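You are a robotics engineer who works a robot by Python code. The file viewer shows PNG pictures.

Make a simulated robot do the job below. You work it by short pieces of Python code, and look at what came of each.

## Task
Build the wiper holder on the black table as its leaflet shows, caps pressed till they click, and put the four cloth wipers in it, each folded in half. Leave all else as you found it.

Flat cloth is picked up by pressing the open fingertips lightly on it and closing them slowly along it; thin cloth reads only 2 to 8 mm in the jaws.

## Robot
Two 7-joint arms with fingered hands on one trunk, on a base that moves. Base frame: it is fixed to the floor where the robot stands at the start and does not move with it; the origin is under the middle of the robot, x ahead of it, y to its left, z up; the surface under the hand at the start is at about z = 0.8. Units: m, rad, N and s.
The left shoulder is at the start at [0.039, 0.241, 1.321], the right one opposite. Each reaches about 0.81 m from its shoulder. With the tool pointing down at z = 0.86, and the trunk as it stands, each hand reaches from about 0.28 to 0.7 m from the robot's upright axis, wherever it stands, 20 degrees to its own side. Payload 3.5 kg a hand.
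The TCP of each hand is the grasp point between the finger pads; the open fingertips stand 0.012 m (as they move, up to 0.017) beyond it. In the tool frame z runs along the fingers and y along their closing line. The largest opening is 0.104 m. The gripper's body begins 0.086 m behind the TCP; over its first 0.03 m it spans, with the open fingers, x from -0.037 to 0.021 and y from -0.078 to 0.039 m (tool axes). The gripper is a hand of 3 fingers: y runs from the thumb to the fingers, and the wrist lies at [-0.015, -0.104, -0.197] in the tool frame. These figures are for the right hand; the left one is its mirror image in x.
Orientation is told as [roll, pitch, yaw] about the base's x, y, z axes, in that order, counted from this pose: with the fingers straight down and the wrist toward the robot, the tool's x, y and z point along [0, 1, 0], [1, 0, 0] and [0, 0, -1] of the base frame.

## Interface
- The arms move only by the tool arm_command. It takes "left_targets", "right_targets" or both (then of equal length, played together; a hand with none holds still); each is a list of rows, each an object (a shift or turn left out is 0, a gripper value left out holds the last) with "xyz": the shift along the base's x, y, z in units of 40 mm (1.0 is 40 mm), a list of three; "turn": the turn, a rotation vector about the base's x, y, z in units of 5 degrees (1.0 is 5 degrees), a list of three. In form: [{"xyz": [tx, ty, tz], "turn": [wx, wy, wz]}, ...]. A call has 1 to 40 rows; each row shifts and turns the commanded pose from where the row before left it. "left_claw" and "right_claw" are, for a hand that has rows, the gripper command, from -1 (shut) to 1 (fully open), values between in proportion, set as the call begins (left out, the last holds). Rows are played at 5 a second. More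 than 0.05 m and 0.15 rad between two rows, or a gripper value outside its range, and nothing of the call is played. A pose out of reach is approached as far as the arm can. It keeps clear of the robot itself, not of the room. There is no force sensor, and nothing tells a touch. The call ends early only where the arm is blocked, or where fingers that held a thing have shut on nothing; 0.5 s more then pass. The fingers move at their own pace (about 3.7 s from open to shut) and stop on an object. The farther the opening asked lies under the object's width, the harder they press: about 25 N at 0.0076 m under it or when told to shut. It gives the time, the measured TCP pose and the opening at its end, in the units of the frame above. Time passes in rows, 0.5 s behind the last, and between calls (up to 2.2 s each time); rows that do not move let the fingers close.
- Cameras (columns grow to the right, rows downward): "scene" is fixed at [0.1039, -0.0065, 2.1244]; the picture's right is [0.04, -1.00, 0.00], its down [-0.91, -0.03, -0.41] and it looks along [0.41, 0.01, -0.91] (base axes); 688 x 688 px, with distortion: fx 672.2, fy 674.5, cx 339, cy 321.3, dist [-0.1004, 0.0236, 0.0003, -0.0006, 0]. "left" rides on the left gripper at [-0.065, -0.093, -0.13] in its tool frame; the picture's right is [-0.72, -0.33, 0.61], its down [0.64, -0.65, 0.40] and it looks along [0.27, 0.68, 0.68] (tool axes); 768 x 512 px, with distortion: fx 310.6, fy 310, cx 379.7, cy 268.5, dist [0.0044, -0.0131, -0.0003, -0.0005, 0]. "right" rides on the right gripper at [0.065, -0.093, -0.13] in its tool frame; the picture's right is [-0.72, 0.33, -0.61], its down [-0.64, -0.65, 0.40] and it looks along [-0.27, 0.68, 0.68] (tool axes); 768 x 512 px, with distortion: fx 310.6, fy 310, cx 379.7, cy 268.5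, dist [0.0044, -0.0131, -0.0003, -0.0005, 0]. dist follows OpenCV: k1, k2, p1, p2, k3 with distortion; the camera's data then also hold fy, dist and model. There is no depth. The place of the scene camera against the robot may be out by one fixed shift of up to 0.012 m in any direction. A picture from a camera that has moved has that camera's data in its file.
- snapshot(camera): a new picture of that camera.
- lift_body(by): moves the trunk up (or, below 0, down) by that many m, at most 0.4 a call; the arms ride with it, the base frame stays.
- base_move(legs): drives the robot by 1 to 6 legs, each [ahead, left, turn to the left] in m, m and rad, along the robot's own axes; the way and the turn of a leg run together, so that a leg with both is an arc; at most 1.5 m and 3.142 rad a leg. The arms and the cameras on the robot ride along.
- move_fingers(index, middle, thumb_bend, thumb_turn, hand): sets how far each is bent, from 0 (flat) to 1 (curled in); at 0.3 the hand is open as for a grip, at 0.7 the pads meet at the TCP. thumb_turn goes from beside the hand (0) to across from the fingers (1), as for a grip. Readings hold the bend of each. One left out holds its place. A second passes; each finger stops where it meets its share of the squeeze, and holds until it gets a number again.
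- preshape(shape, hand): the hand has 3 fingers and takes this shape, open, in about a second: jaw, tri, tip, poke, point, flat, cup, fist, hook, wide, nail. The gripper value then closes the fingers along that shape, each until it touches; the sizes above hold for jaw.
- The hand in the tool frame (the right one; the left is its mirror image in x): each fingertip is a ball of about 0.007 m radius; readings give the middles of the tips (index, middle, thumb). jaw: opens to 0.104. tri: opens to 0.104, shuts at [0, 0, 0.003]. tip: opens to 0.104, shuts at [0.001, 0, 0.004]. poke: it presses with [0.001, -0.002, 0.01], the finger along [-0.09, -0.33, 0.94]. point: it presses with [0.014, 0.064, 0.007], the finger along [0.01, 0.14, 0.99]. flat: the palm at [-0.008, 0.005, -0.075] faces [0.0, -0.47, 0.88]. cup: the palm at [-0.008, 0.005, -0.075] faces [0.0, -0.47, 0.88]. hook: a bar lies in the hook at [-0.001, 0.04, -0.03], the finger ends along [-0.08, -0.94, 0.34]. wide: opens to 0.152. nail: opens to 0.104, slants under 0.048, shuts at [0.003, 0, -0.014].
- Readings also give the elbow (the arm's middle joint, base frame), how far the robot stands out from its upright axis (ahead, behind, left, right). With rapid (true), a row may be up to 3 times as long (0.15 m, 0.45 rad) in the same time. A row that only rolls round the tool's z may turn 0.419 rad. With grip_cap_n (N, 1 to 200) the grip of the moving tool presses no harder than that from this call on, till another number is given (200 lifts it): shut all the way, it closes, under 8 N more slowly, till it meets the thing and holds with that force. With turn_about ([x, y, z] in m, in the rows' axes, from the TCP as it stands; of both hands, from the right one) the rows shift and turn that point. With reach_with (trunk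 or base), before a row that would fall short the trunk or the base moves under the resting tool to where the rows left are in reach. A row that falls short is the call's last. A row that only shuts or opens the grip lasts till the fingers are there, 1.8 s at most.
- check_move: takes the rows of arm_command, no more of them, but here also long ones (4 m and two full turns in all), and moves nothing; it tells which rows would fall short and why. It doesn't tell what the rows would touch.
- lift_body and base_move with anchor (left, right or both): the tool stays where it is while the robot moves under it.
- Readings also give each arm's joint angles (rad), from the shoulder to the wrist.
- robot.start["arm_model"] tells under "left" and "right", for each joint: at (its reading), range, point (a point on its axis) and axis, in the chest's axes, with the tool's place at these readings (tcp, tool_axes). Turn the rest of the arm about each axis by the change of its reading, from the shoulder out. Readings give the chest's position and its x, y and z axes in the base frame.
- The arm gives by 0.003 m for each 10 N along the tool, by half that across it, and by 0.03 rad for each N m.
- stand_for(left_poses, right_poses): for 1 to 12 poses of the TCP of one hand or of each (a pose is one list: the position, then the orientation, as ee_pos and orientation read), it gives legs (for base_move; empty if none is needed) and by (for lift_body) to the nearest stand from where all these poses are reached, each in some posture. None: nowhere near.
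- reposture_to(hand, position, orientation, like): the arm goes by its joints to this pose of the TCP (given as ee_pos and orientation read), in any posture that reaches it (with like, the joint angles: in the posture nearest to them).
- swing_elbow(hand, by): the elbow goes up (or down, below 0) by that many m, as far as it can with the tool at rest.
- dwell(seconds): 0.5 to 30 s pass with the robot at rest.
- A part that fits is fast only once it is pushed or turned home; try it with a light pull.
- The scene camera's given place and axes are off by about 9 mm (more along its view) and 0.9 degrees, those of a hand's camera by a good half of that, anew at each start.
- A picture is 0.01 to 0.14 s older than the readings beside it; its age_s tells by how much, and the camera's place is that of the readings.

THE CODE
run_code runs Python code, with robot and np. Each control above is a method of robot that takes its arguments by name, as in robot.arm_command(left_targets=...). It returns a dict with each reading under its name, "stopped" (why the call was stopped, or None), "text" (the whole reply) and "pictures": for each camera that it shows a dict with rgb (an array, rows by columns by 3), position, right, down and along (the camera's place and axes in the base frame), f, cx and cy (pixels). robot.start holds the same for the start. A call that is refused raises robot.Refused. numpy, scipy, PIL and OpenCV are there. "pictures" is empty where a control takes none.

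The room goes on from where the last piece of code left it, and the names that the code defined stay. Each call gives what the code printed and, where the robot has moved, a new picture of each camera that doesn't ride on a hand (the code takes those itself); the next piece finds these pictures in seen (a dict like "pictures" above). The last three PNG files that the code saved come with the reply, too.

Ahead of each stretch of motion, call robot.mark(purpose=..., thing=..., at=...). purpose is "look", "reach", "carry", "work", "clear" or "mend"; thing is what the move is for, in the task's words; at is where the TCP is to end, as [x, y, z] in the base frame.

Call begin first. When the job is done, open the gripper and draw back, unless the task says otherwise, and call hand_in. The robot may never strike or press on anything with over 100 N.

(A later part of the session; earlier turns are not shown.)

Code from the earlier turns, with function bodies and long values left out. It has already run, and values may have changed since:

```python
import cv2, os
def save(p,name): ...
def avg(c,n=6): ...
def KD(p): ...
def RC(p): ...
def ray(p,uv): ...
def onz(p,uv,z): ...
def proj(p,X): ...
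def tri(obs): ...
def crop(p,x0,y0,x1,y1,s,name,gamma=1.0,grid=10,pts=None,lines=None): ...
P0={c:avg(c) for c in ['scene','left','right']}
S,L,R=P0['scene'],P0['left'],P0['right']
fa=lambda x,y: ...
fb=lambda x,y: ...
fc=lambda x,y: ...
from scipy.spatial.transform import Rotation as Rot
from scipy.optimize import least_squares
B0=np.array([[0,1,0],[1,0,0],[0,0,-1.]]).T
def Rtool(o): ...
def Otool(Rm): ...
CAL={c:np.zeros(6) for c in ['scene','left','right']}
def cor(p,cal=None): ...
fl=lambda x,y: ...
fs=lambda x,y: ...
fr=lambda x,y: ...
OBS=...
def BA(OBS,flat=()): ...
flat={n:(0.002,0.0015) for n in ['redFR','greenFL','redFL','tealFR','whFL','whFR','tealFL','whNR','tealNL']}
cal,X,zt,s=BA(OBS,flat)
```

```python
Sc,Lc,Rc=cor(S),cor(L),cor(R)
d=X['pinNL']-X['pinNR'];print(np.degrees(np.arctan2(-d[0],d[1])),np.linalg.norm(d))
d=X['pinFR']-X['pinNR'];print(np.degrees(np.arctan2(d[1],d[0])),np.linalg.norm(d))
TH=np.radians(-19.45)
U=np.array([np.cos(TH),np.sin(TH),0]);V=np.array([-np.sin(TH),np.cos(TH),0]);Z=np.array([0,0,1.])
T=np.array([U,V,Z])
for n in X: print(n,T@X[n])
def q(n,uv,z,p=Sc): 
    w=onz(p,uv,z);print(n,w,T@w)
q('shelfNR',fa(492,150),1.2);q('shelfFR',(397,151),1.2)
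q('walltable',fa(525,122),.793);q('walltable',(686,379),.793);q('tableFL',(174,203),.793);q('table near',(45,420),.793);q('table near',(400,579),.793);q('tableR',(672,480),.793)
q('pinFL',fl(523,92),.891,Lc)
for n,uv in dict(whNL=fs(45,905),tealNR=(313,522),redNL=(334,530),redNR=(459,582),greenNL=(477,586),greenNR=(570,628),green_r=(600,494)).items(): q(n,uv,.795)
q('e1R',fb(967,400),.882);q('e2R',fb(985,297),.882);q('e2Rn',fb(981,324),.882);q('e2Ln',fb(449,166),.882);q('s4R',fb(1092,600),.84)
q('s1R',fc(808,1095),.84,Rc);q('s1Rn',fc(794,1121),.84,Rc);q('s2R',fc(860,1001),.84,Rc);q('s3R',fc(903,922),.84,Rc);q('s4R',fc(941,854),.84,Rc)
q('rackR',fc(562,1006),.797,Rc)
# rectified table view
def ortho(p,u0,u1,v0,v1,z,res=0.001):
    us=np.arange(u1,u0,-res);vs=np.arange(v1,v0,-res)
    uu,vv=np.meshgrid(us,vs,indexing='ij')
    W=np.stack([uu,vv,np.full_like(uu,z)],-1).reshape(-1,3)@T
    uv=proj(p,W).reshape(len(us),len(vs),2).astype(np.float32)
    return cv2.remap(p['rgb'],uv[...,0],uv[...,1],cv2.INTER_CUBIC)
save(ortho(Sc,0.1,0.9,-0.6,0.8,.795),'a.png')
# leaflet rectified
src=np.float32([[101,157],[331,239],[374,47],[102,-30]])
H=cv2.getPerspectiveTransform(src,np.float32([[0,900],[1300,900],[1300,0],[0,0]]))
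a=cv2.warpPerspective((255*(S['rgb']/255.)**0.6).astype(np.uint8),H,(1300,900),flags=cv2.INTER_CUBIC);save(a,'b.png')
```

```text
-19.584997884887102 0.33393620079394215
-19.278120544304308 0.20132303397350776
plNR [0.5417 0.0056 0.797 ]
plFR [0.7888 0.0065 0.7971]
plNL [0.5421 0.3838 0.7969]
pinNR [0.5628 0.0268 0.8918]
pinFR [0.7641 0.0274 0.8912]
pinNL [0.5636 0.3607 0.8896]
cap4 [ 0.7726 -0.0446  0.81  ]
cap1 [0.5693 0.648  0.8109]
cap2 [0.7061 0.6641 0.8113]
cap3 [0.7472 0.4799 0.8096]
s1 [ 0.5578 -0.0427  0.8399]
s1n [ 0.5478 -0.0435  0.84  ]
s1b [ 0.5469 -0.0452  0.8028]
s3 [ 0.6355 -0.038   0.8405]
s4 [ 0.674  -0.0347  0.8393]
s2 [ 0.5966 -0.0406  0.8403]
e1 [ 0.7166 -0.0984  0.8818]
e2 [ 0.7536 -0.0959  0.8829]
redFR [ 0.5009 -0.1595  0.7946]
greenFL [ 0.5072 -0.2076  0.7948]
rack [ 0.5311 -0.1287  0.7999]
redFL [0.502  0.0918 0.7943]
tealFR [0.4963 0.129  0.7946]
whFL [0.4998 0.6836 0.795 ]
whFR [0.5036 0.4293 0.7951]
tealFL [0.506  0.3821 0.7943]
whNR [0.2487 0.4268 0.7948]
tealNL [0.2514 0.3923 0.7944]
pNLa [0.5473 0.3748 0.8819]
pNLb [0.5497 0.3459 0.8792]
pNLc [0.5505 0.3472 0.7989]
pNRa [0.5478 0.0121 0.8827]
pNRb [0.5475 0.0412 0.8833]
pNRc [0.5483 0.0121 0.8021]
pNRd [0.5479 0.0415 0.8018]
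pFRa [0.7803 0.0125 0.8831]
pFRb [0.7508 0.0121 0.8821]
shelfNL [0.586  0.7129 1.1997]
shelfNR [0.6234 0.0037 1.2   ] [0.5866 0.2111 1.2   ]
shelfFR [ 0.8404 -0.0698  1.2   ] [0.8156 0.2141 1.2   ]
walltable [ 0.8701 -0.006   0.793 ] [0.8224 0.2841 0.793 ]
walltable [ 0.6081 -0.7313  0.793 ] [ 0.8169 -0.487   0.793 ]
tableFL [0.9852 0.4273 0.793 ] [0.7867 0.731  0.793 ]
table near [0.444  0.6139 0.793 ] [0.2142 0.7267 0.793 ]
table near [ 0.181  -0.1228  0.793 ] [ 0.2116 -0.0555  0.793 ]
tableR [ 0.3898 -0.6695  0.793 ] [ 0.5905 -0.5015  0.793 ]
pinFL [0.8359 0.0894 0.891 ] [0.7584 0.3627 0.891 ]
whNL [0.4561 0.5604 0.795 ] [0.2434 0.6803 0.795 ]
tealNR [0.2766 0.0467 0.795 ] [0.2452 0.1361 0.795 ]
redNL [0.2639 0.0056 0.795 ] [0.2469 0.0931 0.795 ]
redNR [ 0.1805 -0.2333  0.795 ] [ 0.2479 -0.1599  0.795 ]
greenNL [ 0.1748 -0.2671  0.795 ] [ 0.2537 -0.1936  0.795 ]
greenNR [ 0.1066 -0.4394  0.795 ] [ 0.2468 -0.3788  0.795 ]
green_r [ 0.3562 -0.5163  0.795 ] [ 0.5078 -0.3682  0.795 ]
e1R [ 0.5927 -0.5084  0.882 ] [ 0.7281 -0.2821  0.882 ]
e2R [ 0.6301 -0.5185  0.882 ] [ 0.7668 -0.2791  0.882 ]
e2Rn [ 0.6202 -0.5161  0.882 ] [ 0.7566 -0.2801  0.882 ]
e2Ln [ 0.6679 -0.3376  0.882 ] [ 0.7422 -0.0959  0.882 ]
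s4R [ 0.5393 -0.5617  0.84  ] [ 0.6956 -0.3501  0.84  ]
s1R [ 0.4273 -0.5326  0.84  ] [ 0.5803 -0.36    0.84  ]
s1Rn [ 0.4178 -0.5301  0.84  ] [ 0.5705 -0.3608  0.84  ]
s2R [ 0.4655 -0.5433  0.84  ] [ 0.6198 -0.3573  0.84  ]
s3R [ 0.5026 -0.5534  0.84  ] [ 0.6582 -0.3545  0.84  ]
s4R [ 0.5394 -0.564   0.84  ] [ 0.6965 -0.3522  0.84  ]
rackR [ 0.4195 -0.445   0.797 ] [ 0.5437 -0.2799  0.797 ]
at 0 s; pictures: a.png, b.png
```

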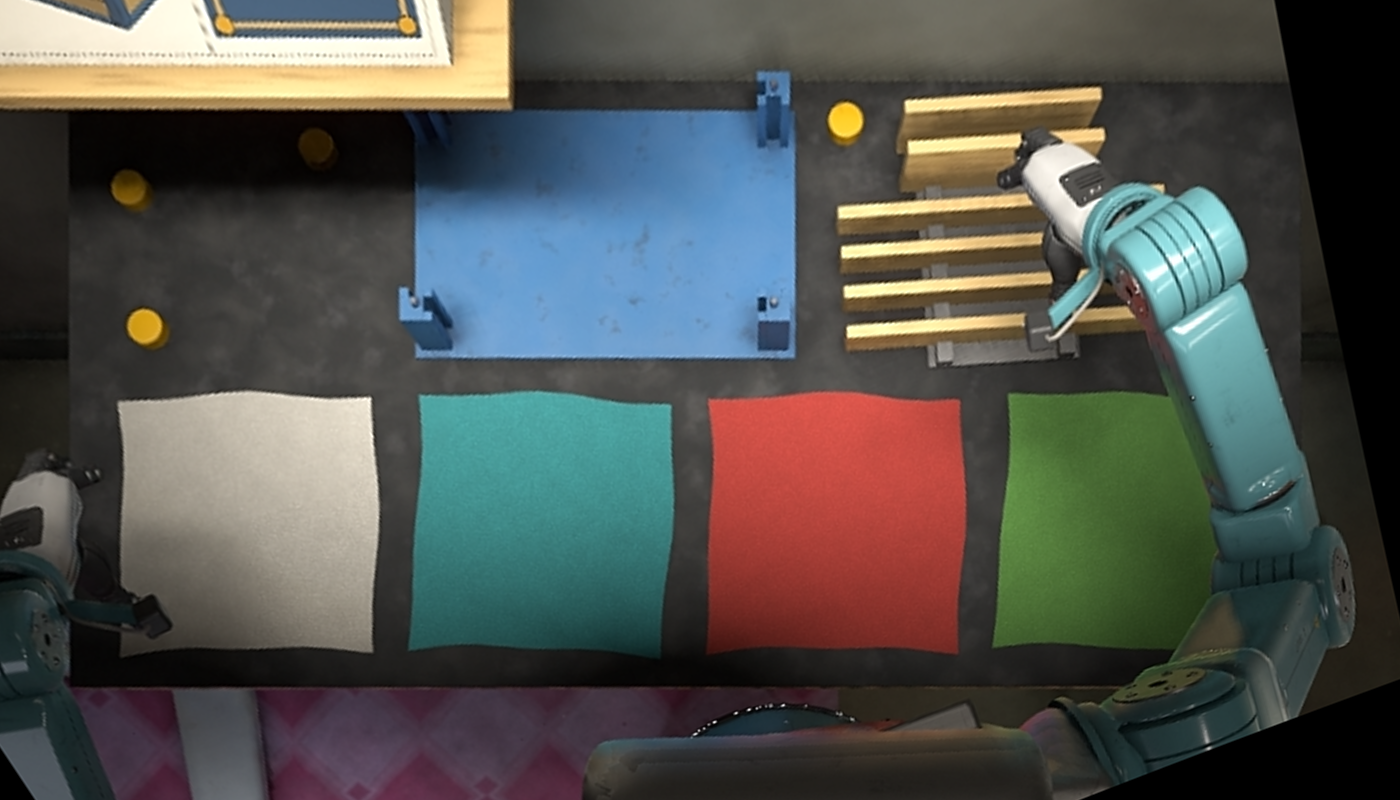

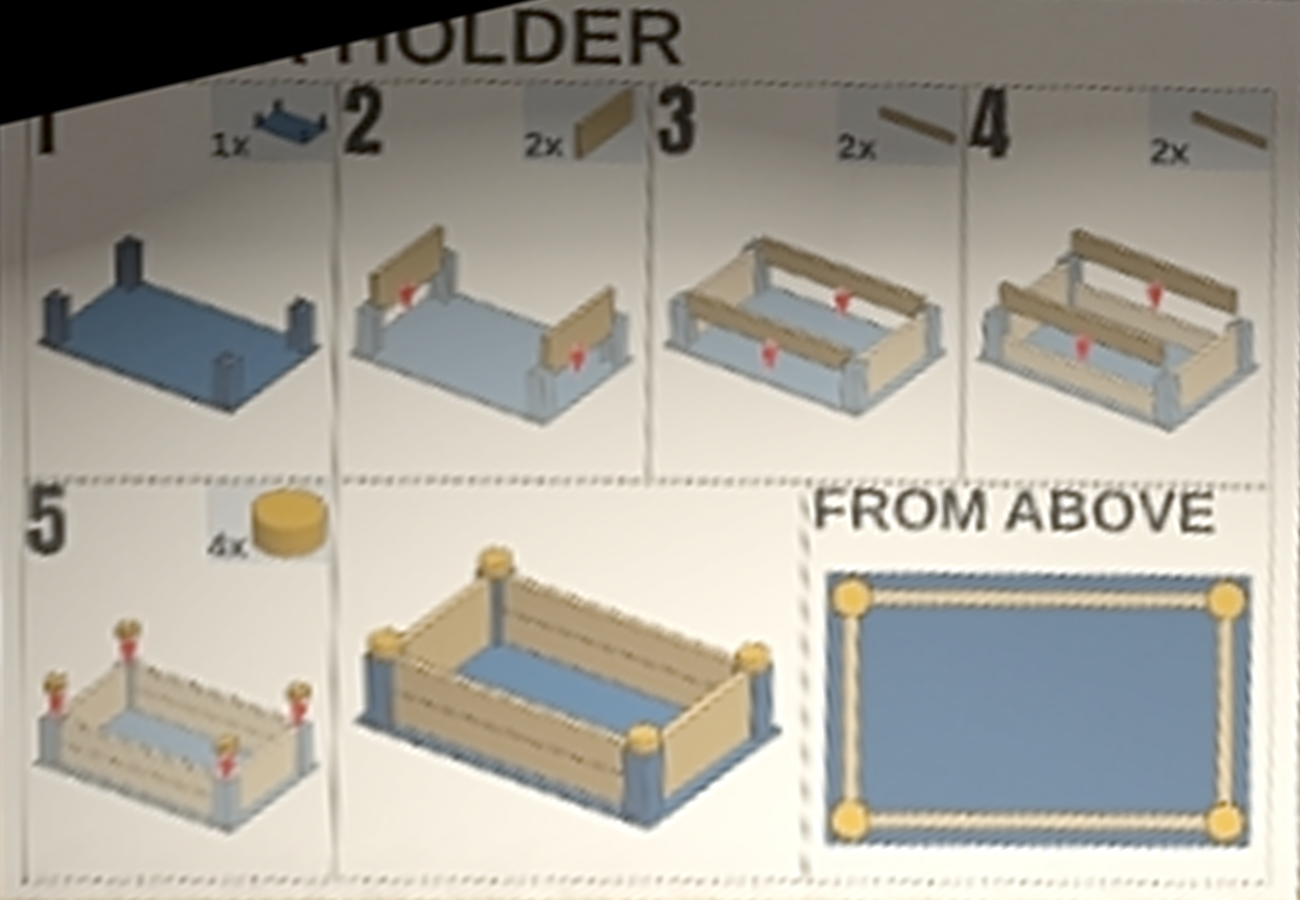

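```python
def W(u,v,z): return u*U+v*V+z*Z
def RT(yaw=0,lean=0,pitch=0):
    # yaw relative to table (deg); lean: about closing line, + moves wrist to tool +x ; pitch: about tool x, + lowers wrist (fingers point forward)
    Rm=Rot.from_euler('z',TH+np.radians(yaw)).as_matrix()@B0
    return Rm@Rot.from_euler('y',-np.radians(lean)).as_matrix()@Rot.from_euler('x',-np.radians(pitch)).as_matrix()
def pose(u,v,z,yaw=0,lean=0,pitch=0): return [float(a) for a in np.r_[W(u,v,z),Otool(RT(yaw,lean,pitch))]]
print(T@RT(0,20,0)@[0,0,-1], T@RT(0,0,20)@[0,0,-1])
def sf(**k):
    r=robot.stand_for(**k); print(r if not isinstance(r,dict) else r.get('text'))
    return r
r=sf(right_poses=[pose(.755,-.188,.87,4)]);print(r)
sf(right_poses=[pose(.717,-.19,.87,4),pose(.755,-.188,.87,4),pose(.663,.027,.87,90),pose(.663,.027,.96,90)])
sf(right_poses=[pose(.764,.194,.825),pose(.764,.194,.92)])
sf(right_poses=[pose(.663,.361,.87,90,30),pose(.663,.361,.96,90,30)])
sf(right_poses=[pose(.755,-.188,.87,4,30),pose(.663,.361,.87,90,30),pose(.663,.361,.96,90,30)])
sf(right_poses=[pose(.755,-.188,.87,4),pose(.764,.194,.825),pose(.764,.194,.92)])
sf(left_poses=[pose(.764,.361,.9),pose(.747,.48,.805),pose(.706,.664,.805)])
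```

```text
[0.     0.342  0.9397] [-0.342   0.      0.9397]
legs: []
by: -0.3
{'stopped': None, 'text': 'legs: []\nby: -0.3', 'legs': [], 'by': -0.3, 'pictures': {}}
legs: [[0.075, 0.0, 0.0]]
by: -0.2
legs: [[0.15, 0.15, 0.0]]
by: -0.2
legs: [[0.075, 0.075, 0.0], [0.0, 0.0, 0.262]]
by: -0.2
legs: [[0.15, 0.15, 0.0]]
by: -0.1
legs: [[0.15, 0.15, 0.0]]
by: -0.2
legs: [[0.15, 0.15, 0.0], [0.0, 0.0, -0.524]]
by: -0.2
at 0 s; pictures: scene
```

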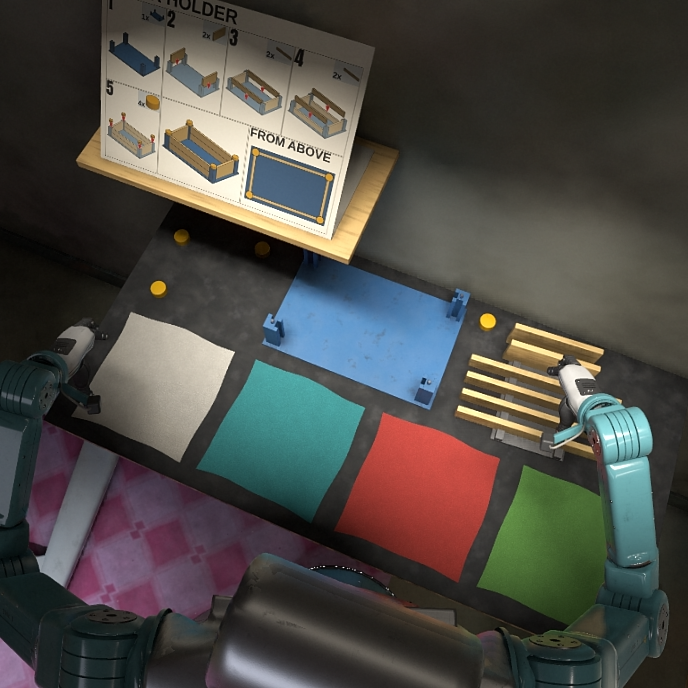

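```python
for u in [0.55,.6,.65,.7,.75,.8,.85,.9,1.0,1.2]:
    r=robot.stand_for(right_poses=[[u,-0.24,0.87,0,0,0]]);print(u,r['legs'],r['by'])
for u in [0.55,.6,.65,.7,.75,.8,.85,.9]:
    r=robot.check_move(right_targets=[{'xyz':[(u-.448)/.04,(-.24+.354)/.04,(.87-1.0529)/.04]}]);print(u,r['text'])
crop(S,150,480,560,688,3,'a.png',0.6)
crop(L,100,0,400,200,4,'b.png',0.45)
```

```text
0.55 [] -0.1
0.6 [] -0.1
0.65 [] -0.2
0.7 [] -0.3
0.75 [[0.15, 0.075, 0.0]] -0.1
0.8 [[0.15, 0.075, 0.0], [0.0, 0.0, 0.262]] -0.1
0.85 [[0.075, -0.075, 0.0], [0.0, 0.0, 0.524]] -0.2
0.9 [[0.075, -0.075, 0.0], [0.0, 0.0, 1.047]] -0.2
1.0 None None
1.2 None None
0.55 every row is in reach
right fingertips at the last pose, as now bent (base frame): [[0.608, -0.234, 0.867], [0.609, -0.251, 0.866], [0.491, -0.24, 0.868]]
0.6 every row is in reach
right fingertips at the last pose, as now bent (base frame): [[0.658, -0.234, 0.867], [0.659, -0.251, 0.866], [0.541, -0.24, 0.868]]
0.65 every row is in reach
right fingertips at the last pose, as now bent (base frame): [[0.708, -0.234, 0.867], [0.709, -0.251, 0.866], [0.591, -0.24, 0.868]]
0.7 right hand would fall short: row 1 (row 1: the arm is stretched; short by 0.031 m and 0.0 rad; the last pose is in reach with the trunk moved by -0.15 m; with reach_with the robot looks for a place from which the rows are in reach)
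right fingertips at the last pose, as now bent (base frame): [[0.758, -0.234, 0.867], [0.759, -0.251, 0.866], [0.641, -0.24, 0.868]]
0.75 right hand would fall short: row 1 (row 1: the arm is stretched; short by 0.08 m and 0.0 rad; the last pose is in reach with the trunk moved by -0.25 m; with reach_with the robot looks for a place from which the rows are in reach)
right fingertips at the last pose, as now bent (base frame): [[0.808, -0.234, 0.867], [0.809, -0.251, 0.866], [0.691, -0.24, 0.868]]
0.8 right hand would fall short: row 1 (row 1: the arm is stretched; short by 0.129 m and 0.0 rad; the last pose is in reach with the trunk moved by -0.25 m; with reach_with the robot looks for a place from which the rows are in reach)
right fingertips at the last pose, as now bent (base frame): [[0.858, -0.234, 0.867], [0.859, -0.251, 0.866], [0.741, -0.24, 0.868]]
0.85 right hand would fall short: row 1 (row 1: the arm is stretched; short by 0.177 m and 0.0 rad; no clear posture reaches the last pose from here; it does with the base 0.1 m ahead and 0.0 to the left and the trunk moved by -0.3; with reach_with the robot looks for a place from which the rows are in reach)
right fingertips at the last pose, as now bent (base frame): [[0.908, -0.234, 0.867], [0.909, -0.251, 0.866], [0.791, -0.24, 0.868]]
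0.9 right hand would fall short: row 1 (row 1: the arm is stretched; short by 0.225 m and 0.0 rad; no clear posture reaches the last pose from here; it does with the base 0.2 m ahead and 0.0 to the left and the trunk moved by -0.15; with reach_with the robot looks for a place from which the rows are in reach)
right fingertips at the last pose, as now bent (base frame): [[0.958, -0.234, 0.867], [0.959, -0.251, 0.866], [0.841, -0.24, 0.868]]
at 0 s; pictures: scene, a.png, b.png
```

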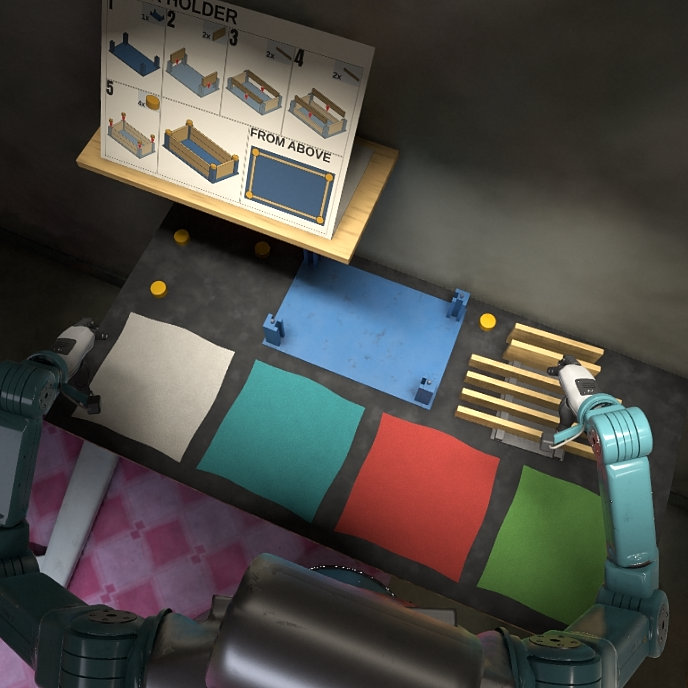

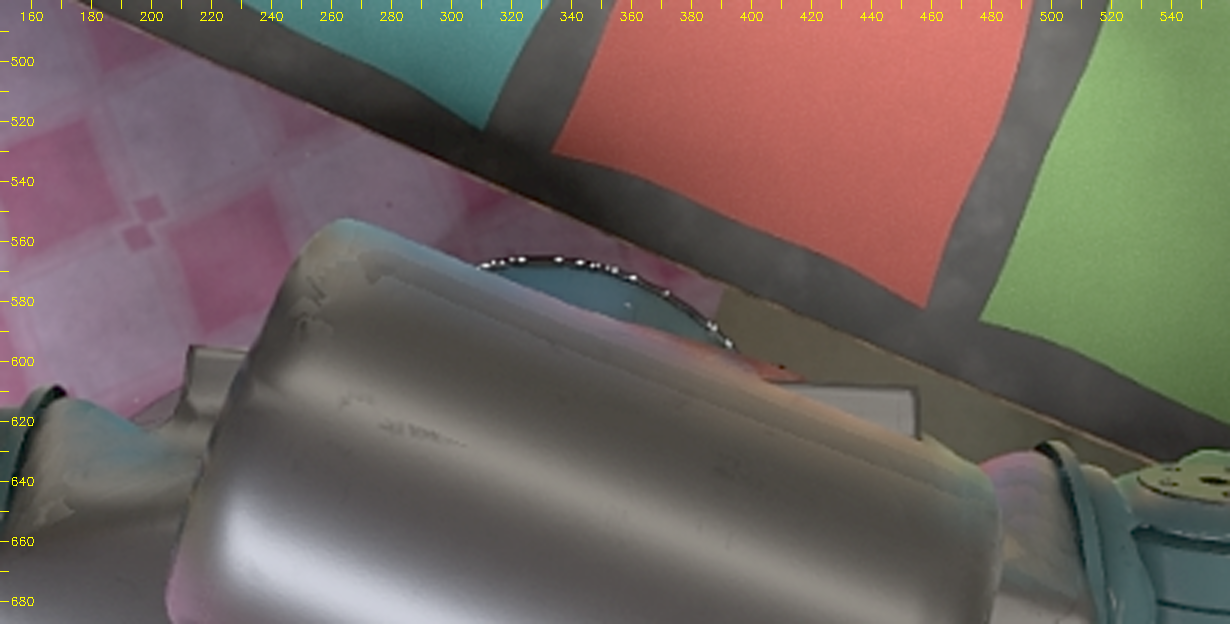

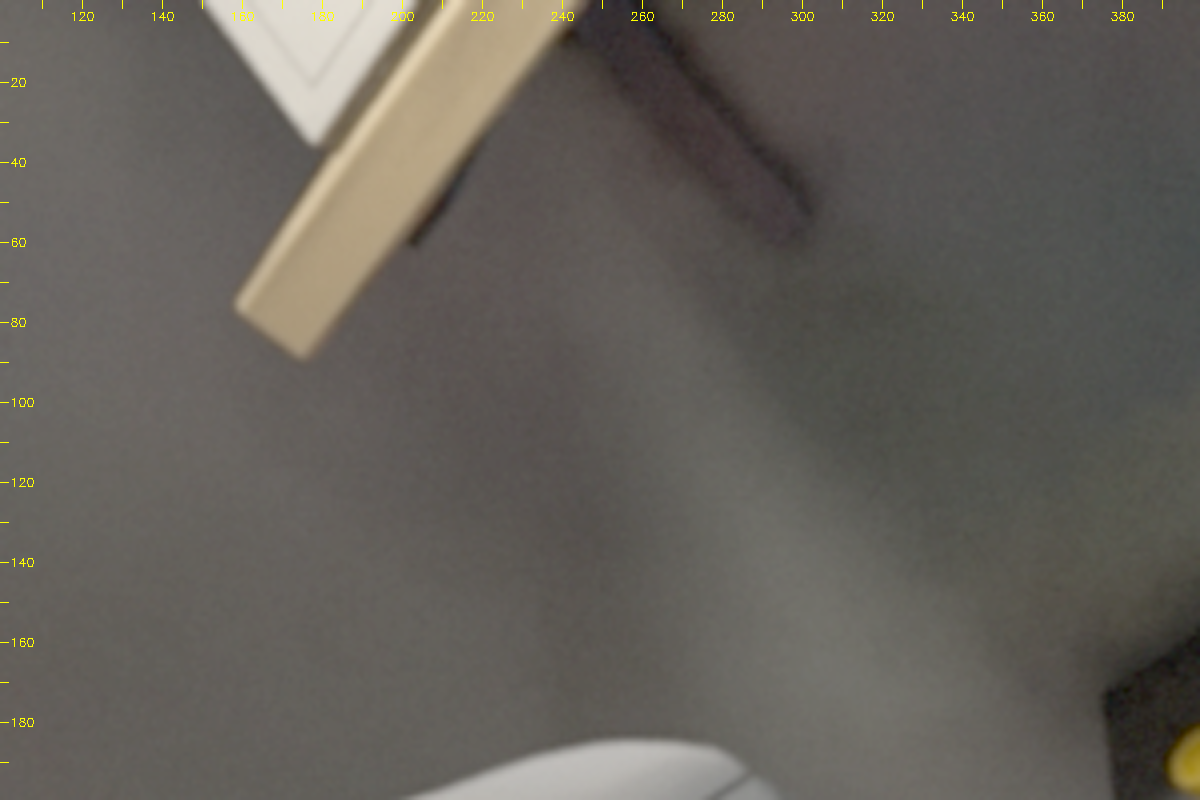

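```python
for z in [1.2,1.18,1.175,1.17]: print(z,proj(Lc,W(.586,.7129,z)))
for z in [1.17,1.1,1.05,1.03]: print(z,proj(Lc,W(.815,.66,z)))
ST=dict(robot.start)
LOG=[]
def upd(r,show=True):
    global ST
    ST={**ST,**{k:v for k,v in r.items() if k!='pictures'}}
    LOG.append(ST)
    if show:
        print('t',ST['time'],'stopped',r['stopped'])
        for h in ['left','right']:
            p=np.array(ST[h+'_ee_pos']);Rm=Rtool(ST[h+'_orientation'])
            print(h,'uvz',T@p,'rpy',np.round(np.degrees(Rot.from_matrix(T@Rm@B0.T).as_euler('xyz')),2),'w',ST[h+'_gripper_width'],'elbow',T@ST[h+'_elbow'],'q',ST[h+'_joint angles'])
    return r
def cur(h): return np.array(ST[h+'_ee_pos']),Rtool(ST[h+'_orientation'])
def snap(c,n=4):
    p=avg(c,n);p['cam']=c;p['st']=ST;return p
robot.mark(purpose='reach',thing='end board in the rack',at=[0.448,-0.354,1.053])
r=upd(robot.lift_body(by=-0.2,anchor='right'));print(r['text'])
```

```text
1.2 [159.824   76.7392]
1.18 [179.8326  91.6719]
1.175 [184.6155  95.2448]
1.17 [189.313  98.755]
1.17 [251.6629 -10.2522]
1.1 [290.9428  33.6455]
1.05 [314.884  60.64 ]
1.03 [323.6312  70.5337]
t 3.6 stopped None
left uvz [0.2953 0.546  0.8693] rpy [ 0.    0.11 19.34] w 0.1036 elbow [-0.0643  0.5033  0.956 ] q [0.124, 0.984, 0.297, 2.142, 0.927, -1.412, 0.321]
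right uvz [ 0.5402 -0.1847  1.0534] rpy [-0.11  0.   19.45] w 0.1036 elbow [ 0.3817 -0.3902  1.028 ] q [1.019, 1.009, -0.033, 2.217, 1.19, -2.014, 0.616]
time: 3.6
left_ee_pos: [0.4603, 0.4165, 0.8693]
left_orientation: [0.0, 0.002, -0.002]
left_gripper_width: 0.1036
left_shape: jaw
left_bend: [0.3, 0.3, 0.3, 0.97]
left_fingertips: [[-0.006, 0.0577, 0.0029], [0.0115, 0.0582, 0.0045], [0.0004, -0.059, 0.0022]]
left_joint angles: [0.124, 0.984, 0.297, 2.142, 0.927, -1.412, 0.321]
left_elbow: [0.107, 0.496, 0.956]
right_ee_pos: [0.4479, -0.354, 1.0534]
right_orientation: [-0.002, 0.0, 0.0]
right_gripper_width: 0.1036
right_shape: jaw
right_bend: [0.3, 0.3, 0.3, 0.97]
right_fingertips: [[0.0062, 0.058, 0.0031], [-0.0105, 0.0592, 0.003], [-0.0006, -0.0587, 0.0014]]
right_joint angles: [1.019, 1.009, -0.033, 2.217, 1.19, -2.014, 0.616]
right_elbow: [0.23, -0.495, 1.028]
trunk travel left (down, up): [-0.216, 0.538]
robot x, y, heading: [0.0007, 0.0008, 0.0]
stands out: [0.54, 0.24, 0.57, 0.57]
chest position: [0.0736, 0.0, 1.1221]
chest axes: [[0.9789, 0.0, -0.2044], [0.0, 1.0, 0.0], [0.2044, 0.0, 0.9789]]
at 4 s; pictures: scene
```

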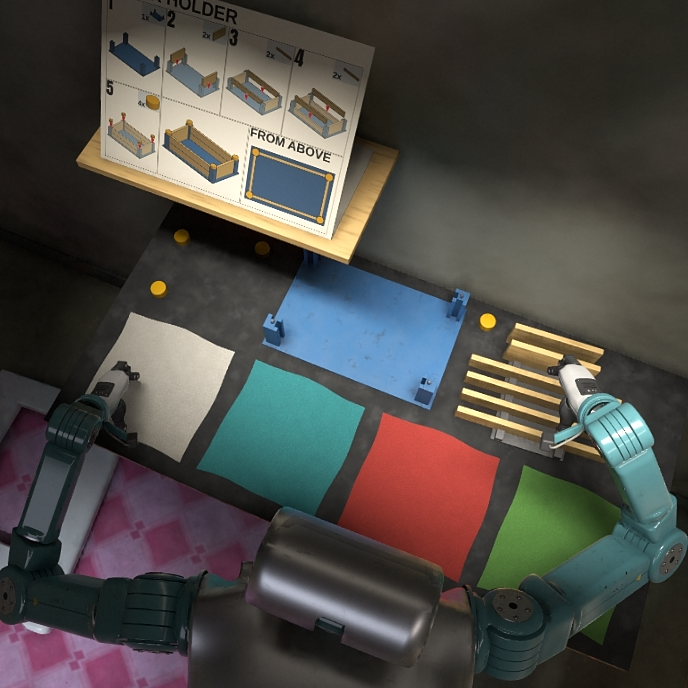

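```python
AM=robot.start['arm_model']
def rodr(a,t):
    K=np.array([[0,-a[2],a[1]],[a[2],0,-a[0]],[-a[1],a[0],0]]);return np.eye(3)+np.sin(t)*K+(1-np.cos(t))*K@K
AMn={h:dict(at=np.array(AM[h]['at']),pt=np.array(AM[h]['point']),ax=np.array([np.array(a)/np.linalg.norm(a) for a in AM[h]['axis']]),rg=np.array(AM[h]['range']),tcp=np.array(AM[h]['tcp']),R=np.array(AM[h]['tool_axes']).T) for h in AM}
def fk(h,q,ch):
    m=AMn[h];Rm=ch[1].copy();t=ch[0].copy();pts=[];axs=[]
    for i in range(7):
        pts.append(Rm@m['pt'][i]+t);axs.append(Rm@m['ax'][i])
        Ri=rodr(m['ax'][i],q[i]-m['at'][i]);t=t+Rm@(m['pt'][i]-Ri@m['pt'][i]);Rm=Rm@Ri
    return Rm@m['tcp']+t,Rm@m['R'],np.array(pts),np.array(axs)
def chest(): return np.array(ST['chest position']),np.array(ST['chest axes']).T
def chest_at(u,v,head,dx=0.073,z=1.1221,tilt=0.206):
    Rz=Rot.from_euler('z',TH+np.radians(head)).as_matrix()
    return W(u,v,z)+Rz@[dx,0,0],Rz@Rot.from_euler('y',tilt).as_matrix()
def ik(h,p,Rm,ch,q0,it=60):
    q=np.array(q0,float);rg=AMn[h]['rg']
    for i in range(it):
        pp,RR,pts,axs=fk(h,q,ch)
        e=np.r_[p-pp,0.3*Rot.from_matrix(Rm@RR.T).as_rotvec()]
        if np.linalg.norm(e)<1e-4: break
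        J=np.r_[np.cross(axs,pp-pts).T,0.3*axs.T]
        w=np.ones(7)
        for k in range(3):
            Jw=J*w;dq=w*(Jw.T@np.linalg.solve(Jw@Jw.T+1e-4*np.eye(6),e))
            bad=((q+dq<rg[:,0])&(dq<0)&(q<rg[:,0]+1e-3))|((q+dq>rg[:,1])&(dq>0)&(q>rg[:,1]-1e-3))
            if not bad.any():break
            w[bad]=0
        dq*=min(1,0.3/max(1e-9,np.abs(dq).max()))
        q=np.clip(q+dq,rg[:,0],rg[:,1])
    return q,np.linalg.norm(e),pts
for h in ['left','right']:
    p,Rm,pts,_=fk(h,ST[h+'_joint angles'],chest());print(p,ST[h+'_ee_pos'],pts[3],ST[h+'_elbow'])
qs=dict(right=robot.start['right_joint angles'],left=robot.start['left_joint angles'])
tests=[('right','e2',.755,-.188,.87,4,0),('right','e2lean',.755,-.188,.87,4,30),('right','e1lean',.717,-.188,.87,4,30),('right','e1leanup',.717,-.188,.96,4,30),('right','Rend',.663,.027,.87,90,0),('right','Rendup',.663,.027,.96,90,0),
('right','Lend',.663,.361,.87,90,30),('right','Lendup',.663,.361,.96,90,30),('right','s1',.565,-.2,.825,4,0),('right','s1up',.565,-.2,.92,4,0),('right','far',.764,.194,.825,0,0),('right','farup',.764,.194,.92,0,0),('right','near',.563,.194,.825,0,0),('right','nearup',.563,.194,.92,0,0),
('right','cap4',.773,-.045,.805,0,0),('right','FR',.764,.027,.9,0,0),('left','cap3',.747,.48,.805,0,0),('left','cap2',.706,.664,.805,0,0),('left','cap1',.569,.648,.805,0,0),('left','FL',.764,.361,.9,0,0),('left','NR',.563,.027,.9,-30,0)]
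for b in [(0.09,0.10,0),(0.09,0.15,0),(0.10,0.13,0)]:
    ch=chest_at(*b);print(b)
    for h,n,u,v,z,yw,ln in tests:
        q_,e,pts=ik(h,W(u,v,z),RT(yw,ln),ch,qs[h])
        print('  ',n,round(e,4),np.round(q_,2),'reach',round(np.linalg.norm(pts[5]-pts[1]),3),'wr',np.round(T@pts[5],3),'el',np.round(T@pts[3],2))
L1=snap('left');R1=snap('right');S1=snap('scene');save(L1,'a.png');crop(S1,0,330,230,688,3,'b.png',0.6)
```

```text
[0.4605 0.4164 0.8698] [0.4603, 0.4165, 0.8693] [0.1075 0.4963 0.9563] [0.107, 0.496, 0.956]
[ 0.4478 -0.3538  1.0528] [0.4479, -0.354, 1.0534] [ 0.2301 -0.4952  1.0279] [0.23, -0.495, 1.028]
(0.09, 0.1, 0)
   e2 0.0001 [ 1.02  0.43 -0.31  1.42  0.5  -1.46  0.16] reach 0.477 wr [ 0.652 -0.21   1.067] el [ 0.4  -0.26  0.95]
   e2lean 0.0 [ 1.08  0.39 -0.64  1.47  0.09 -1.56  0.19] reach 0.468 wr [ 0.645 -0.11   1.048] el [ 0.42 -0.24  0.95]
   e1lean 0.0001 [ 0.99  0.45 -0.62  1.68  0.1  -1.66  0.22] reach 0.431 wr [ 0.607 -0.11   1.048] el [ 0.4  -0.26  0.94]
   e1leanup 0.0 [ 1.2   0.46 -0.63  1.7   0.21 -1.84  0.18] reach 0.426 wr [ 0.607 -0.11   1.138] el [ 0.43 -0.26  0.99]
   Rend 0.0 [ 1.18  0.23 -0.61  1.26  1.24 -1.63 -0.91] reach 0.502 wr [ 0.678 -0.077  1.067] el [ 0.44 -0.19  0.97]
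   Rendup 0.0 [ 1.35  0.21 -0.56  1.27  1.29 -1.77 -0.79] reach 0.501 wr [ 0.678 -0.077  1.157] el [ 0.46 -0.19  1.02]
   Lend 0.0057 [ 1.6  -0.4  -1.57  0.78  1.18 -0.71 -0.45] reach 0.558 wr [0.575 0.251 1.048] el [0.44 0.   1.07]
   Lendup 0.0034 [ 1.83 -0.4  -1.57  0.8   1.4  -0.8  -0.46] reach 0.557 wr [0.576 0.253 1.138] el [0.45 0.   1.13]
   s1 0.0 [ 0.33  0.61 -0.02  2.23  0.54 -1.59  0.32] reach 0.306 wr [ 0.462 -0.222  1.022] el [ 0.24 -0.31  0.88]
   s1up 0.0 [ 0.61  0.66 -0.01  2.3   0.72 -1.89  0.41] reach 0.291 wr [ 0.462 -0.222  1.117] el [ 0.3  -0.32  0.91]
   far 0.0012 [ 1.57 -0.4  -1.55  0.37  0.88 -1.01  0.97] reach 0.581 wr [0.658 0.178 1.022] el [0.44 0.   1.06]
   farup 0.0001 [ 1.57 -0.4  -0.85  0.55  0.31 -1.31  0.8 ] reach 0.574 wr [0.66  0.179 1.117] el [ 0.45 -0.    1.08]
   near 0.0 [ 0.78 -0.26 -0.95  1.67 -0.21 -1.83  0.9 ] reach 0.433 wr [0.459 0.179 1.022] el [ 0.35 -0.04  0.89]
   nearup 0.0 [ 1.49 -0.08 -1.32  1.72  0.63 -1.9   1.5 ] reach 0.422 wr [0.459 0.179 1.117] el [ 0.47 -0.09  1.04]
   cap4 0.0 [ 1.03  0.13 -0.51  1.24  0.21 -1.33  0.44] reach 0.506 wr [ 0.669 -0.06   1.002] el [ 0.42 -0.17  0.93]
   FR 0.0 [ 1.21  0.01 -0.58  1.27  0.2  -1.57  0.55] reach 0.501 wr [0.66  0.012 1.097] el [ 0.45 -0.13  0.98]
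   cap3 0.0 [ 0.91  0.58 -0.28  1.29  0.61 -1.24  0.08] reach 0.499 wr [0.643 0.495 1.002] el [0.37 0.5  0.94]
   cap2 0.0001 [ 0.98  0.78 -0.1   0.86  0.89 -1.14 -0.46] reach 0.551 wr [0.602 0.679 1.002] el [0.35 0.55 0.98]
   cap1 0.0 [ 0.15  0.93  0.37  1.61  1.04 -1.2  -0.2 ] reach 0.444 wr [0.465 0.663 1.002] el [0.2  0.59 0.95]
   FL 0.0 [ 1.13  0.42 -0.45  1.41  0.5  -1.51  0.33] reach 0.479 wr [0.66  0.376 1.097] el [0.42 0.45 0.97]
   NR 0.0 [ 1.03 -0.05 -0.9   1.88  0.36 -1.81  0.61] reach 0.388 wr [0.48  0.092 1.097] el [0.41 0.3  0.93]
(0.09, 0.15, 0)
   e2 0.0001 [ 1.02  0.5  -0.25  1.36  0.57 -1.43  0.06] reach 0.487 wr [ 0.652 -0.21   1.067] el [ 0.4  -0.23  0.95]
   e2lean 0.0 [ 1.05  0.48 -0.56  1.48  0.15 -1.5   0.12] reach 0.468 wr [ 0.645 -0.11   1.048] el [ 0.4  -0.22  0.95]
   e1lean 0.0 [ 0.95  0.54 -0.54  1.68  0.16 -1.59  0.15] reach 0.43 wr [ 0.607 -0.11   1.048] el [ 0.38 -0.23  0.94]
   e1leanup 0.0 [ 1.16  0.56 -0.55  1.71  0.27 -1.77  0.11] reach 0.425 wr [ 0.607 -0.11   1.138] el [ 0.41 -0.24  0.98]
   Rend 0.0 [ 1.16  0.33 -0.55  1.29  1.28 -1.67 -0.97] reach 0.498 wr [ 0.678 -0.077  1.067] el [ 0.43 -0.17  0.97]
   Rendup 0.0 [ 1.33  0.31 -0.52  1.3   1.34 -1.81 -0.85] reach 0.497 wr [ 0.678 -0.077  1.157] el [ 0.46 -0.17  1.01]
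   Lend 0.0 [ 1.25 -0.31 -1.01  1.05  0.66 -1.05 -0.65] reach 0.53 wr [0.577 0.257 1.048] el [0.43 0.02 0.99]
   Lendup 0.0 [ 1.42 -0.33 -0.92  1.09  0.73 -1.21 -0.62] reach 0.526 wr [0.577 0.257 1.138] el [0.45 0.03 1.04]
   s1 0.0 [ 0.26  0.67  0.12  2.17  0.66 -1.52  0.22] reach 0.323 wr [ 0.462 -0.222  1.022] el [ 0.22 -0.28  0.89]
   s1up 0.0 [ 0.53  0.74  0.14  2.22  0.82 -1.81  0.3 ] reach 0.309 wr [ 0.462 -0.222  1.117] el [ 0.28 -0.3   0.92]
   far 0.0 [ 1.24 -0.28 -0.67  0.81  0.03 -1.28  0.71] reach 0.556 wr [0.66  0.179 1.022] el [0.44 0.01 0.99]
   farup 0.0001 [ 1.39 -0.27 -0.66  0.9   0.13 -1.48  0.68] reach 0.548 wr [0.659 0.179 1.117] el [0.46 0.01 1.03]
   near 0.0 [ 0.74 -0.13 -0.9   1.84 -0.17 -1.87  0.85] reach 0.397 wr [0.459 0.179 1.022] el [ 0.35 -0.03  0.87]
   nearup 0.0001 [ 1.47  0.08 -1.29  1.89  0.66 -1.93  1.5 ] reach 0.386 wr [0.459 0.179 1.117] el [ 0.47 -0.09  1.03]
   cap4 0.0 [ 1.    0.22 -0.44  1.27  0.27 -1.32  0.36] reach 0.5 wr [ 0.669 -0.06   1.002] el [ 0.41 -0.14  0.93]
   FR 0.0 [ 1.17  0.12 -0.53  1.35  0.26 -1.58  0.48] reach 0.488 wr [0.66  0.012 1.097] el [ 0.44 -0.11  0.97]
   cap3 0.0 [ 0.9   0.52 -0.34  1.37  0.53 -1.28  0.2 ] reach 0.486 wr [0.643 0.495 1.002] el [0.37 0.53 0.93]
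   cap2 0.0001 [ 0.85  0.76 -0.1   1.12  0.83 -1.18 -0.25] reach 0.522 wr [0.602 0.679 1.002] el [0.34 0.6  0.96]
   cap1 0.0 [ 0.13  0.88  0.33  1.79  0.94 -1.24 -0.04] reach 0.409 wr [0.465 0.663 1.002] el [0.2  0.63 0.93]
   FL 0.0 [ 1.15  0.34 -0.51  1.42  0.44 -1.54  0.42] reach 0.478 wr [0.66  0.376 1.097] el [0.43 0.48 0.97]
   NR 0.0 [ 1.06 -0.18 -0.95  1.72  0.3  -1.76  0.64] reach 0.422 wr [0.48  0.092 1.097] el [0.41 0.31 0.94]
(0.1, 0.13, 0)
   e2 0.0 [ 0.99  0.49 -0.27  1.45  0.55 -1.47  0.11] reach 0.473 wr [ 0.652 -0.21   1.067] el [ 0.4  -0.24  0.95]
   e2lean 0.0 [ 1.03  0.46 -0.59  1.53  0.13 -1.55  0.16] reach 0.458 wr [ 0.645 -0.11   1.048] el [ 0.41 -0.23  0.95]
   e1lean 0.0 [ 0.94  0.52 -0.57  1.73  0.13 -1.64  0.19] reach 0.42 wr [ 0.607 -0.11   1.048] el [ 0.39 -0.25  0.94]
   e1leanup 0.0 [ 1.15  0.54 -0.57  1.76  0.25 -1.83  0.15] reach 0.415 wr [ 0.607 -0.11   1.138] el [ 0.42 -0.25  0.98]
   Rend 0.0 [ 1.14  0.31 -0.57  1.35  1.27 -1.66 -0.91] reach 0.489 wr [ 0.678 -0.077  1.067] el [ 0.44 -0.19  0.96]
   Rendup 0.0 [ 1.31  0.29 -0.53  1.35  1.33 -1.8  -0.79] reach 0.488 wr [ 0.678 -0.077  1.157] el [ 0.47 -0.18  1.01]
   Lend 0.0001 [ 1.26 -0.36 -1.02  1.    0.64 -1.03 -0.63] reach 0.536 wr [0.577 0.256 1.048] el [0.44 0.02 1.  ]
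   Lendup 0.0001 [ 1.43 -0.39 -0.93  1.04  0.71 -1.2  -0.6 ] reach 0.532 wr [0.577 0.256 1.138] el [0.45 0.03 1.04]
   s1 0.0 [ 0.25  0.65  0.09  2.23  0.62 -1.55  0.26] reach 0.307 wr [ 0.462 -0.222  1.022] el [ 0.23 -0.3   0.88]
   s1up 0.0 [ 0.53  0.72  0.11  2.29  0.79 -1.85  0.36] reach 0.292 wr [ 0.462 -0.222  1.117] el [ 0.29 -0.31  0.91]
   far 0.0 [ 1.24 -0.32 -0.69  0.79  0.01 -1.29  0.75] reach 0.558 wr [0.66  0.179 1.022] el [0.44 0.   0.99]
   farup 0.0 [ 1.39 -0.32 -0.67  0.88  0.11 -1.49  0.72] reach 0.549 wr [0.66  0.179 1.117] el [0.46 0.   1.03]
   near 0.0 [ 0.74 -0.18 -0.94  1.81 -0.21 -1.87  0.87] reach 0.405 wr [0.459 0.179 1.022] el [ 0.36 -0.04  0.87]
   nearup 0.0 [ 1.47  0.02 -1.31  1.86  0.65 -1.95  1.52] reach 0.393 wr [0.459 0.179 1.117] el [ 0.48 -0.09  1.03]
   cap4 0.0 [ 0.98  0.2  -0.47  1.33  0.24 -1.36  0.4 ] reach 0.492 wr [ 0.669 -0.06   1.002] el [ 0.42 -0.16  0.92]
   FR 0.0 [ 1.16  0.09 -0.55  1.39  0.23 -1.61  0.52] reach 0.483 wr [0.66  0.012 1.097] el [ 0.45 -0.12  0.96]
   cap3 0.0 [ 0.87  0.56 -0.31  1.4   0.56 -1.28  0.17] reach 0.481 wr [0.643 0.495 1.002] el [0.37 0.52 0.93]
   cap2 0.0001 [ 0.84  0.79 -0.07  1.1   0.87 -1.18 -0.31] reach 0.525 wr [0.602 0.679 1.002] el [0.34 0.58 0.96]
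   cap1 0.0 [ 0.08  0.9   0.39  1.75  0.99 -1.22 -0.1 ] reach 0.416 wr [0.465 0.663 1.002] el [0.2  0.61 0.94]
   FL 0.0 [ 1.12  0.39 -0.48  1.48  0.46 -1.55  0.4 ] reach 0.467 wr [0.66  0.376 1.097] el [0.43 0.47 0.96]
   NR 0.0 [ 1.04 -0.13 -0.95  1.83  0.31 -1.8   0.64] reach 0.401 wr [0.48  0.092 1.097] el [0.42 0.31 0.93]
at 4 s; pictures: a.png, b.png
```

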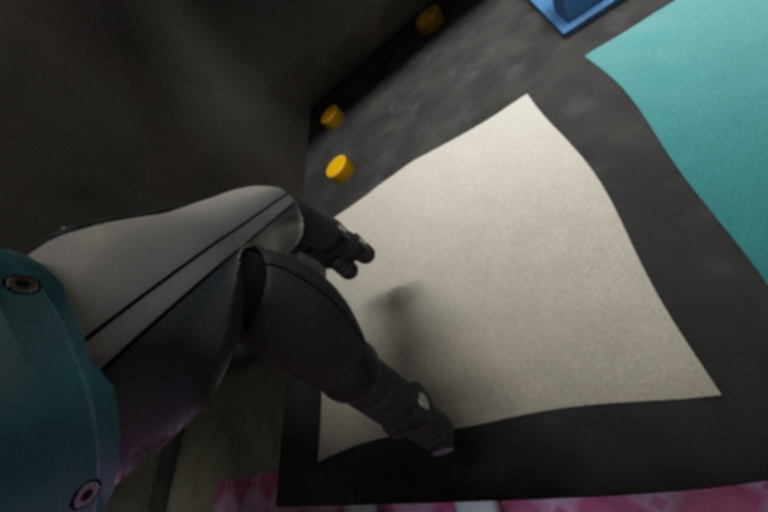

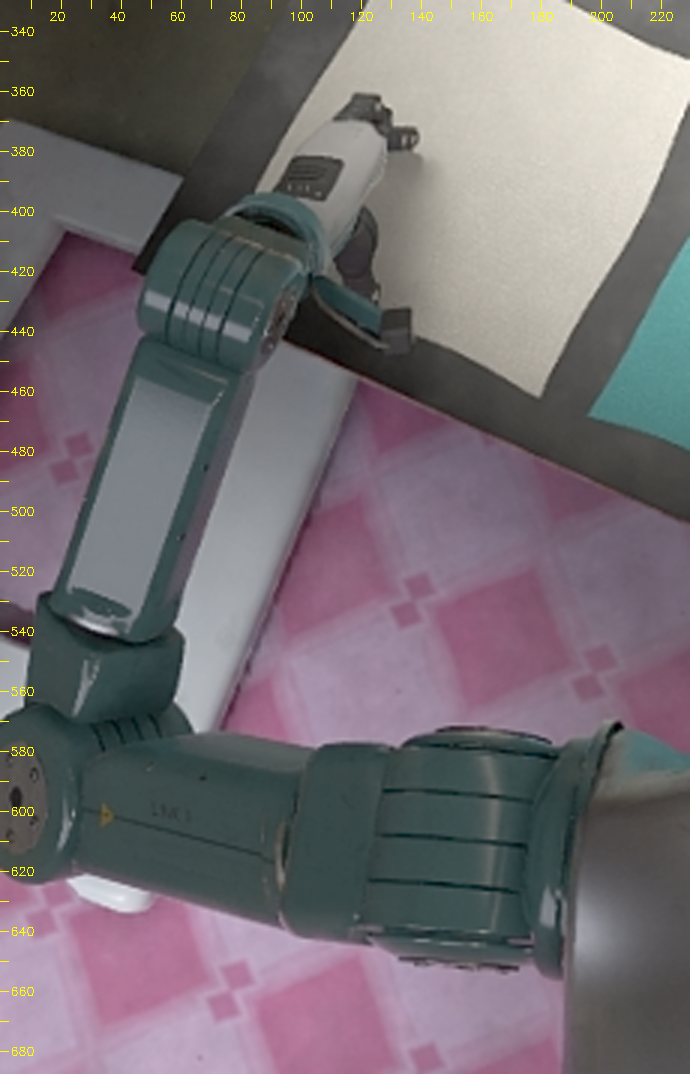

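```python
def leg_to(u,v,head=0):
    x,y,h=ST['robot x, y, heading'];g=W(u,v,0)[:2]-[x,y]
    d=np.array([[np.cos(h),np.sin(h)],[-np.sin(h),np.cos(h)]])@g
    t=TH+np.radians(head)-h
    if abs(t)>1e-4: d=np.linalg.solve(np.array([[np.sin(t),-(1-np.cos(t))],[1-np.cos(t),np.sin(t)]])/t,d)
    return [float(d[0]),float(d[1]),float(t)]
for uv in [(118,457),(75,572),(45,632),(60,388),(0,370)]: print(T@onz(Sc,uv,0.03),T@onz(Sc,uv,0.45))
lg=leg_to(0.09,0.18);print(lg)
robot.mark(purpose='reach',thing='end board in the rack',at=[float(a) for a in W(.538,-.174,1.053)])
r=upd(robot.base_move(legs=[lg]));print(r['text'])
L2=snap('left');R2=snap('right');S2=snap('scene');save(L2,'a.png');save(R2,'b.png');print({k:v for k,v in S2.items() if k not in('rgb','st')})
```

```text
[0.2716 0.846  0.03  ] [0.2367 0.6814 0.45  ]
[-0.0855  0.7942  0.03  ] [-0.0486  0.64    0.45  ]
[-0.2681  0.7907  0.03  ] [-0.1945  0.6372  0.45  ]
[0.3948 1.1415 0.03  ] [0.3351 0.9175 0.45  ]
[0.3672 1.3682 0.03  ] [0.313  1.0986 0.45  ]
[0.11912856429300793, 0.1620809977017433, -0.33946653951289707]
t 5.4 stopped None
left uvz [0.5511 0.589  0.8684] rpy [ 0.    0.17 -0.43] w 0.1036 elbow [0.1991 0.6706 0.956 ] q [0.124, 0.984, 0.295, 2.14, 0.927, -1.412, 0.321]
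right uvz [ 0.5336 -0.1814  1.0527] rpy [-0.11  0.   -0.37] w 0.1036 elbow [ 0.3141 -0.3218  1.028 ] q [1.018, 1.009, -0.031, 2.217, 1.189, -2.012, 0.616]
time: 5.4
left_ee_pos: [0.7158, 0.3719, 0.8684]
left_orientation: [0.0, 0.003, -0.347]
left_gripper_width: 0.1036
left_shape: jaw
left_bend: [0.3, 0.3, 0.3, 0.97]
left_fingertips: [[-0.006, 0.0577, 0.0029], [0.0115, 0.0582, 0.0045], [0.0004, -0.059, 0.0022]]
left_joint angles: [0.124, 0.984, 0.295, 2.14, 0.927, -1.412, 0.321]
left_elbow: [0.411, 0.566, 0.956]
right_ee_pos: [0.4428, -0.3487, 1.0527]
right_orientation: [-0.002, 0.0, -0.346]
right_gripper_width: 0.1036
right_shape: jaw
right_bend: [0.3, 0.3, 0.3, 0.97]
right_fingertips: [[0.0062, 0.058, 0.0031], [-0.0105, 0.0592, 0.003], [-0.0006, -0.0587, 0.0014]]
right_joint angles: [1.018, 1.009, -0.031, 2.217, 1.189, -2.012, 0.616]
right_elbow: [0.189, -0.408, 1.028]
trunk travel left (down, up): [-0.216, 0.538]
robot x, y, heading: [0.1371, 0.1364, -0.346]
stands out: [0.54, 0.24, 0.57, 0.57]
chest position: [0.2106, 0.1113, 1.122]
chest axes: [[0.9207, -0.3322, -0.2047], [0.3393, 0.9407, -0.0003], [0.1927, -0.0692, 0.9788]]
{'position': array([ 0.1039, -0.0065,  2.1244]), 'right': array([ 0.0362, -0.9993,  0.    ]), 'down': array([-0.9102, -0.033 , -0.4128]), 'along': array([ 0.4125,  0.015 , -0.9108]), 'f': 672.2, 'cx': 339.0, 'cy': 321.3, 'fy': 674.5, 'dist': array([-0.1004,  0.0236,  0.0003, -0.0006,  0.    ]), 'model': 'radial', 'age_s': 0.113, 'cam': 'scene'}
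at 5 s; pictures: scene, a.png, b.png
```

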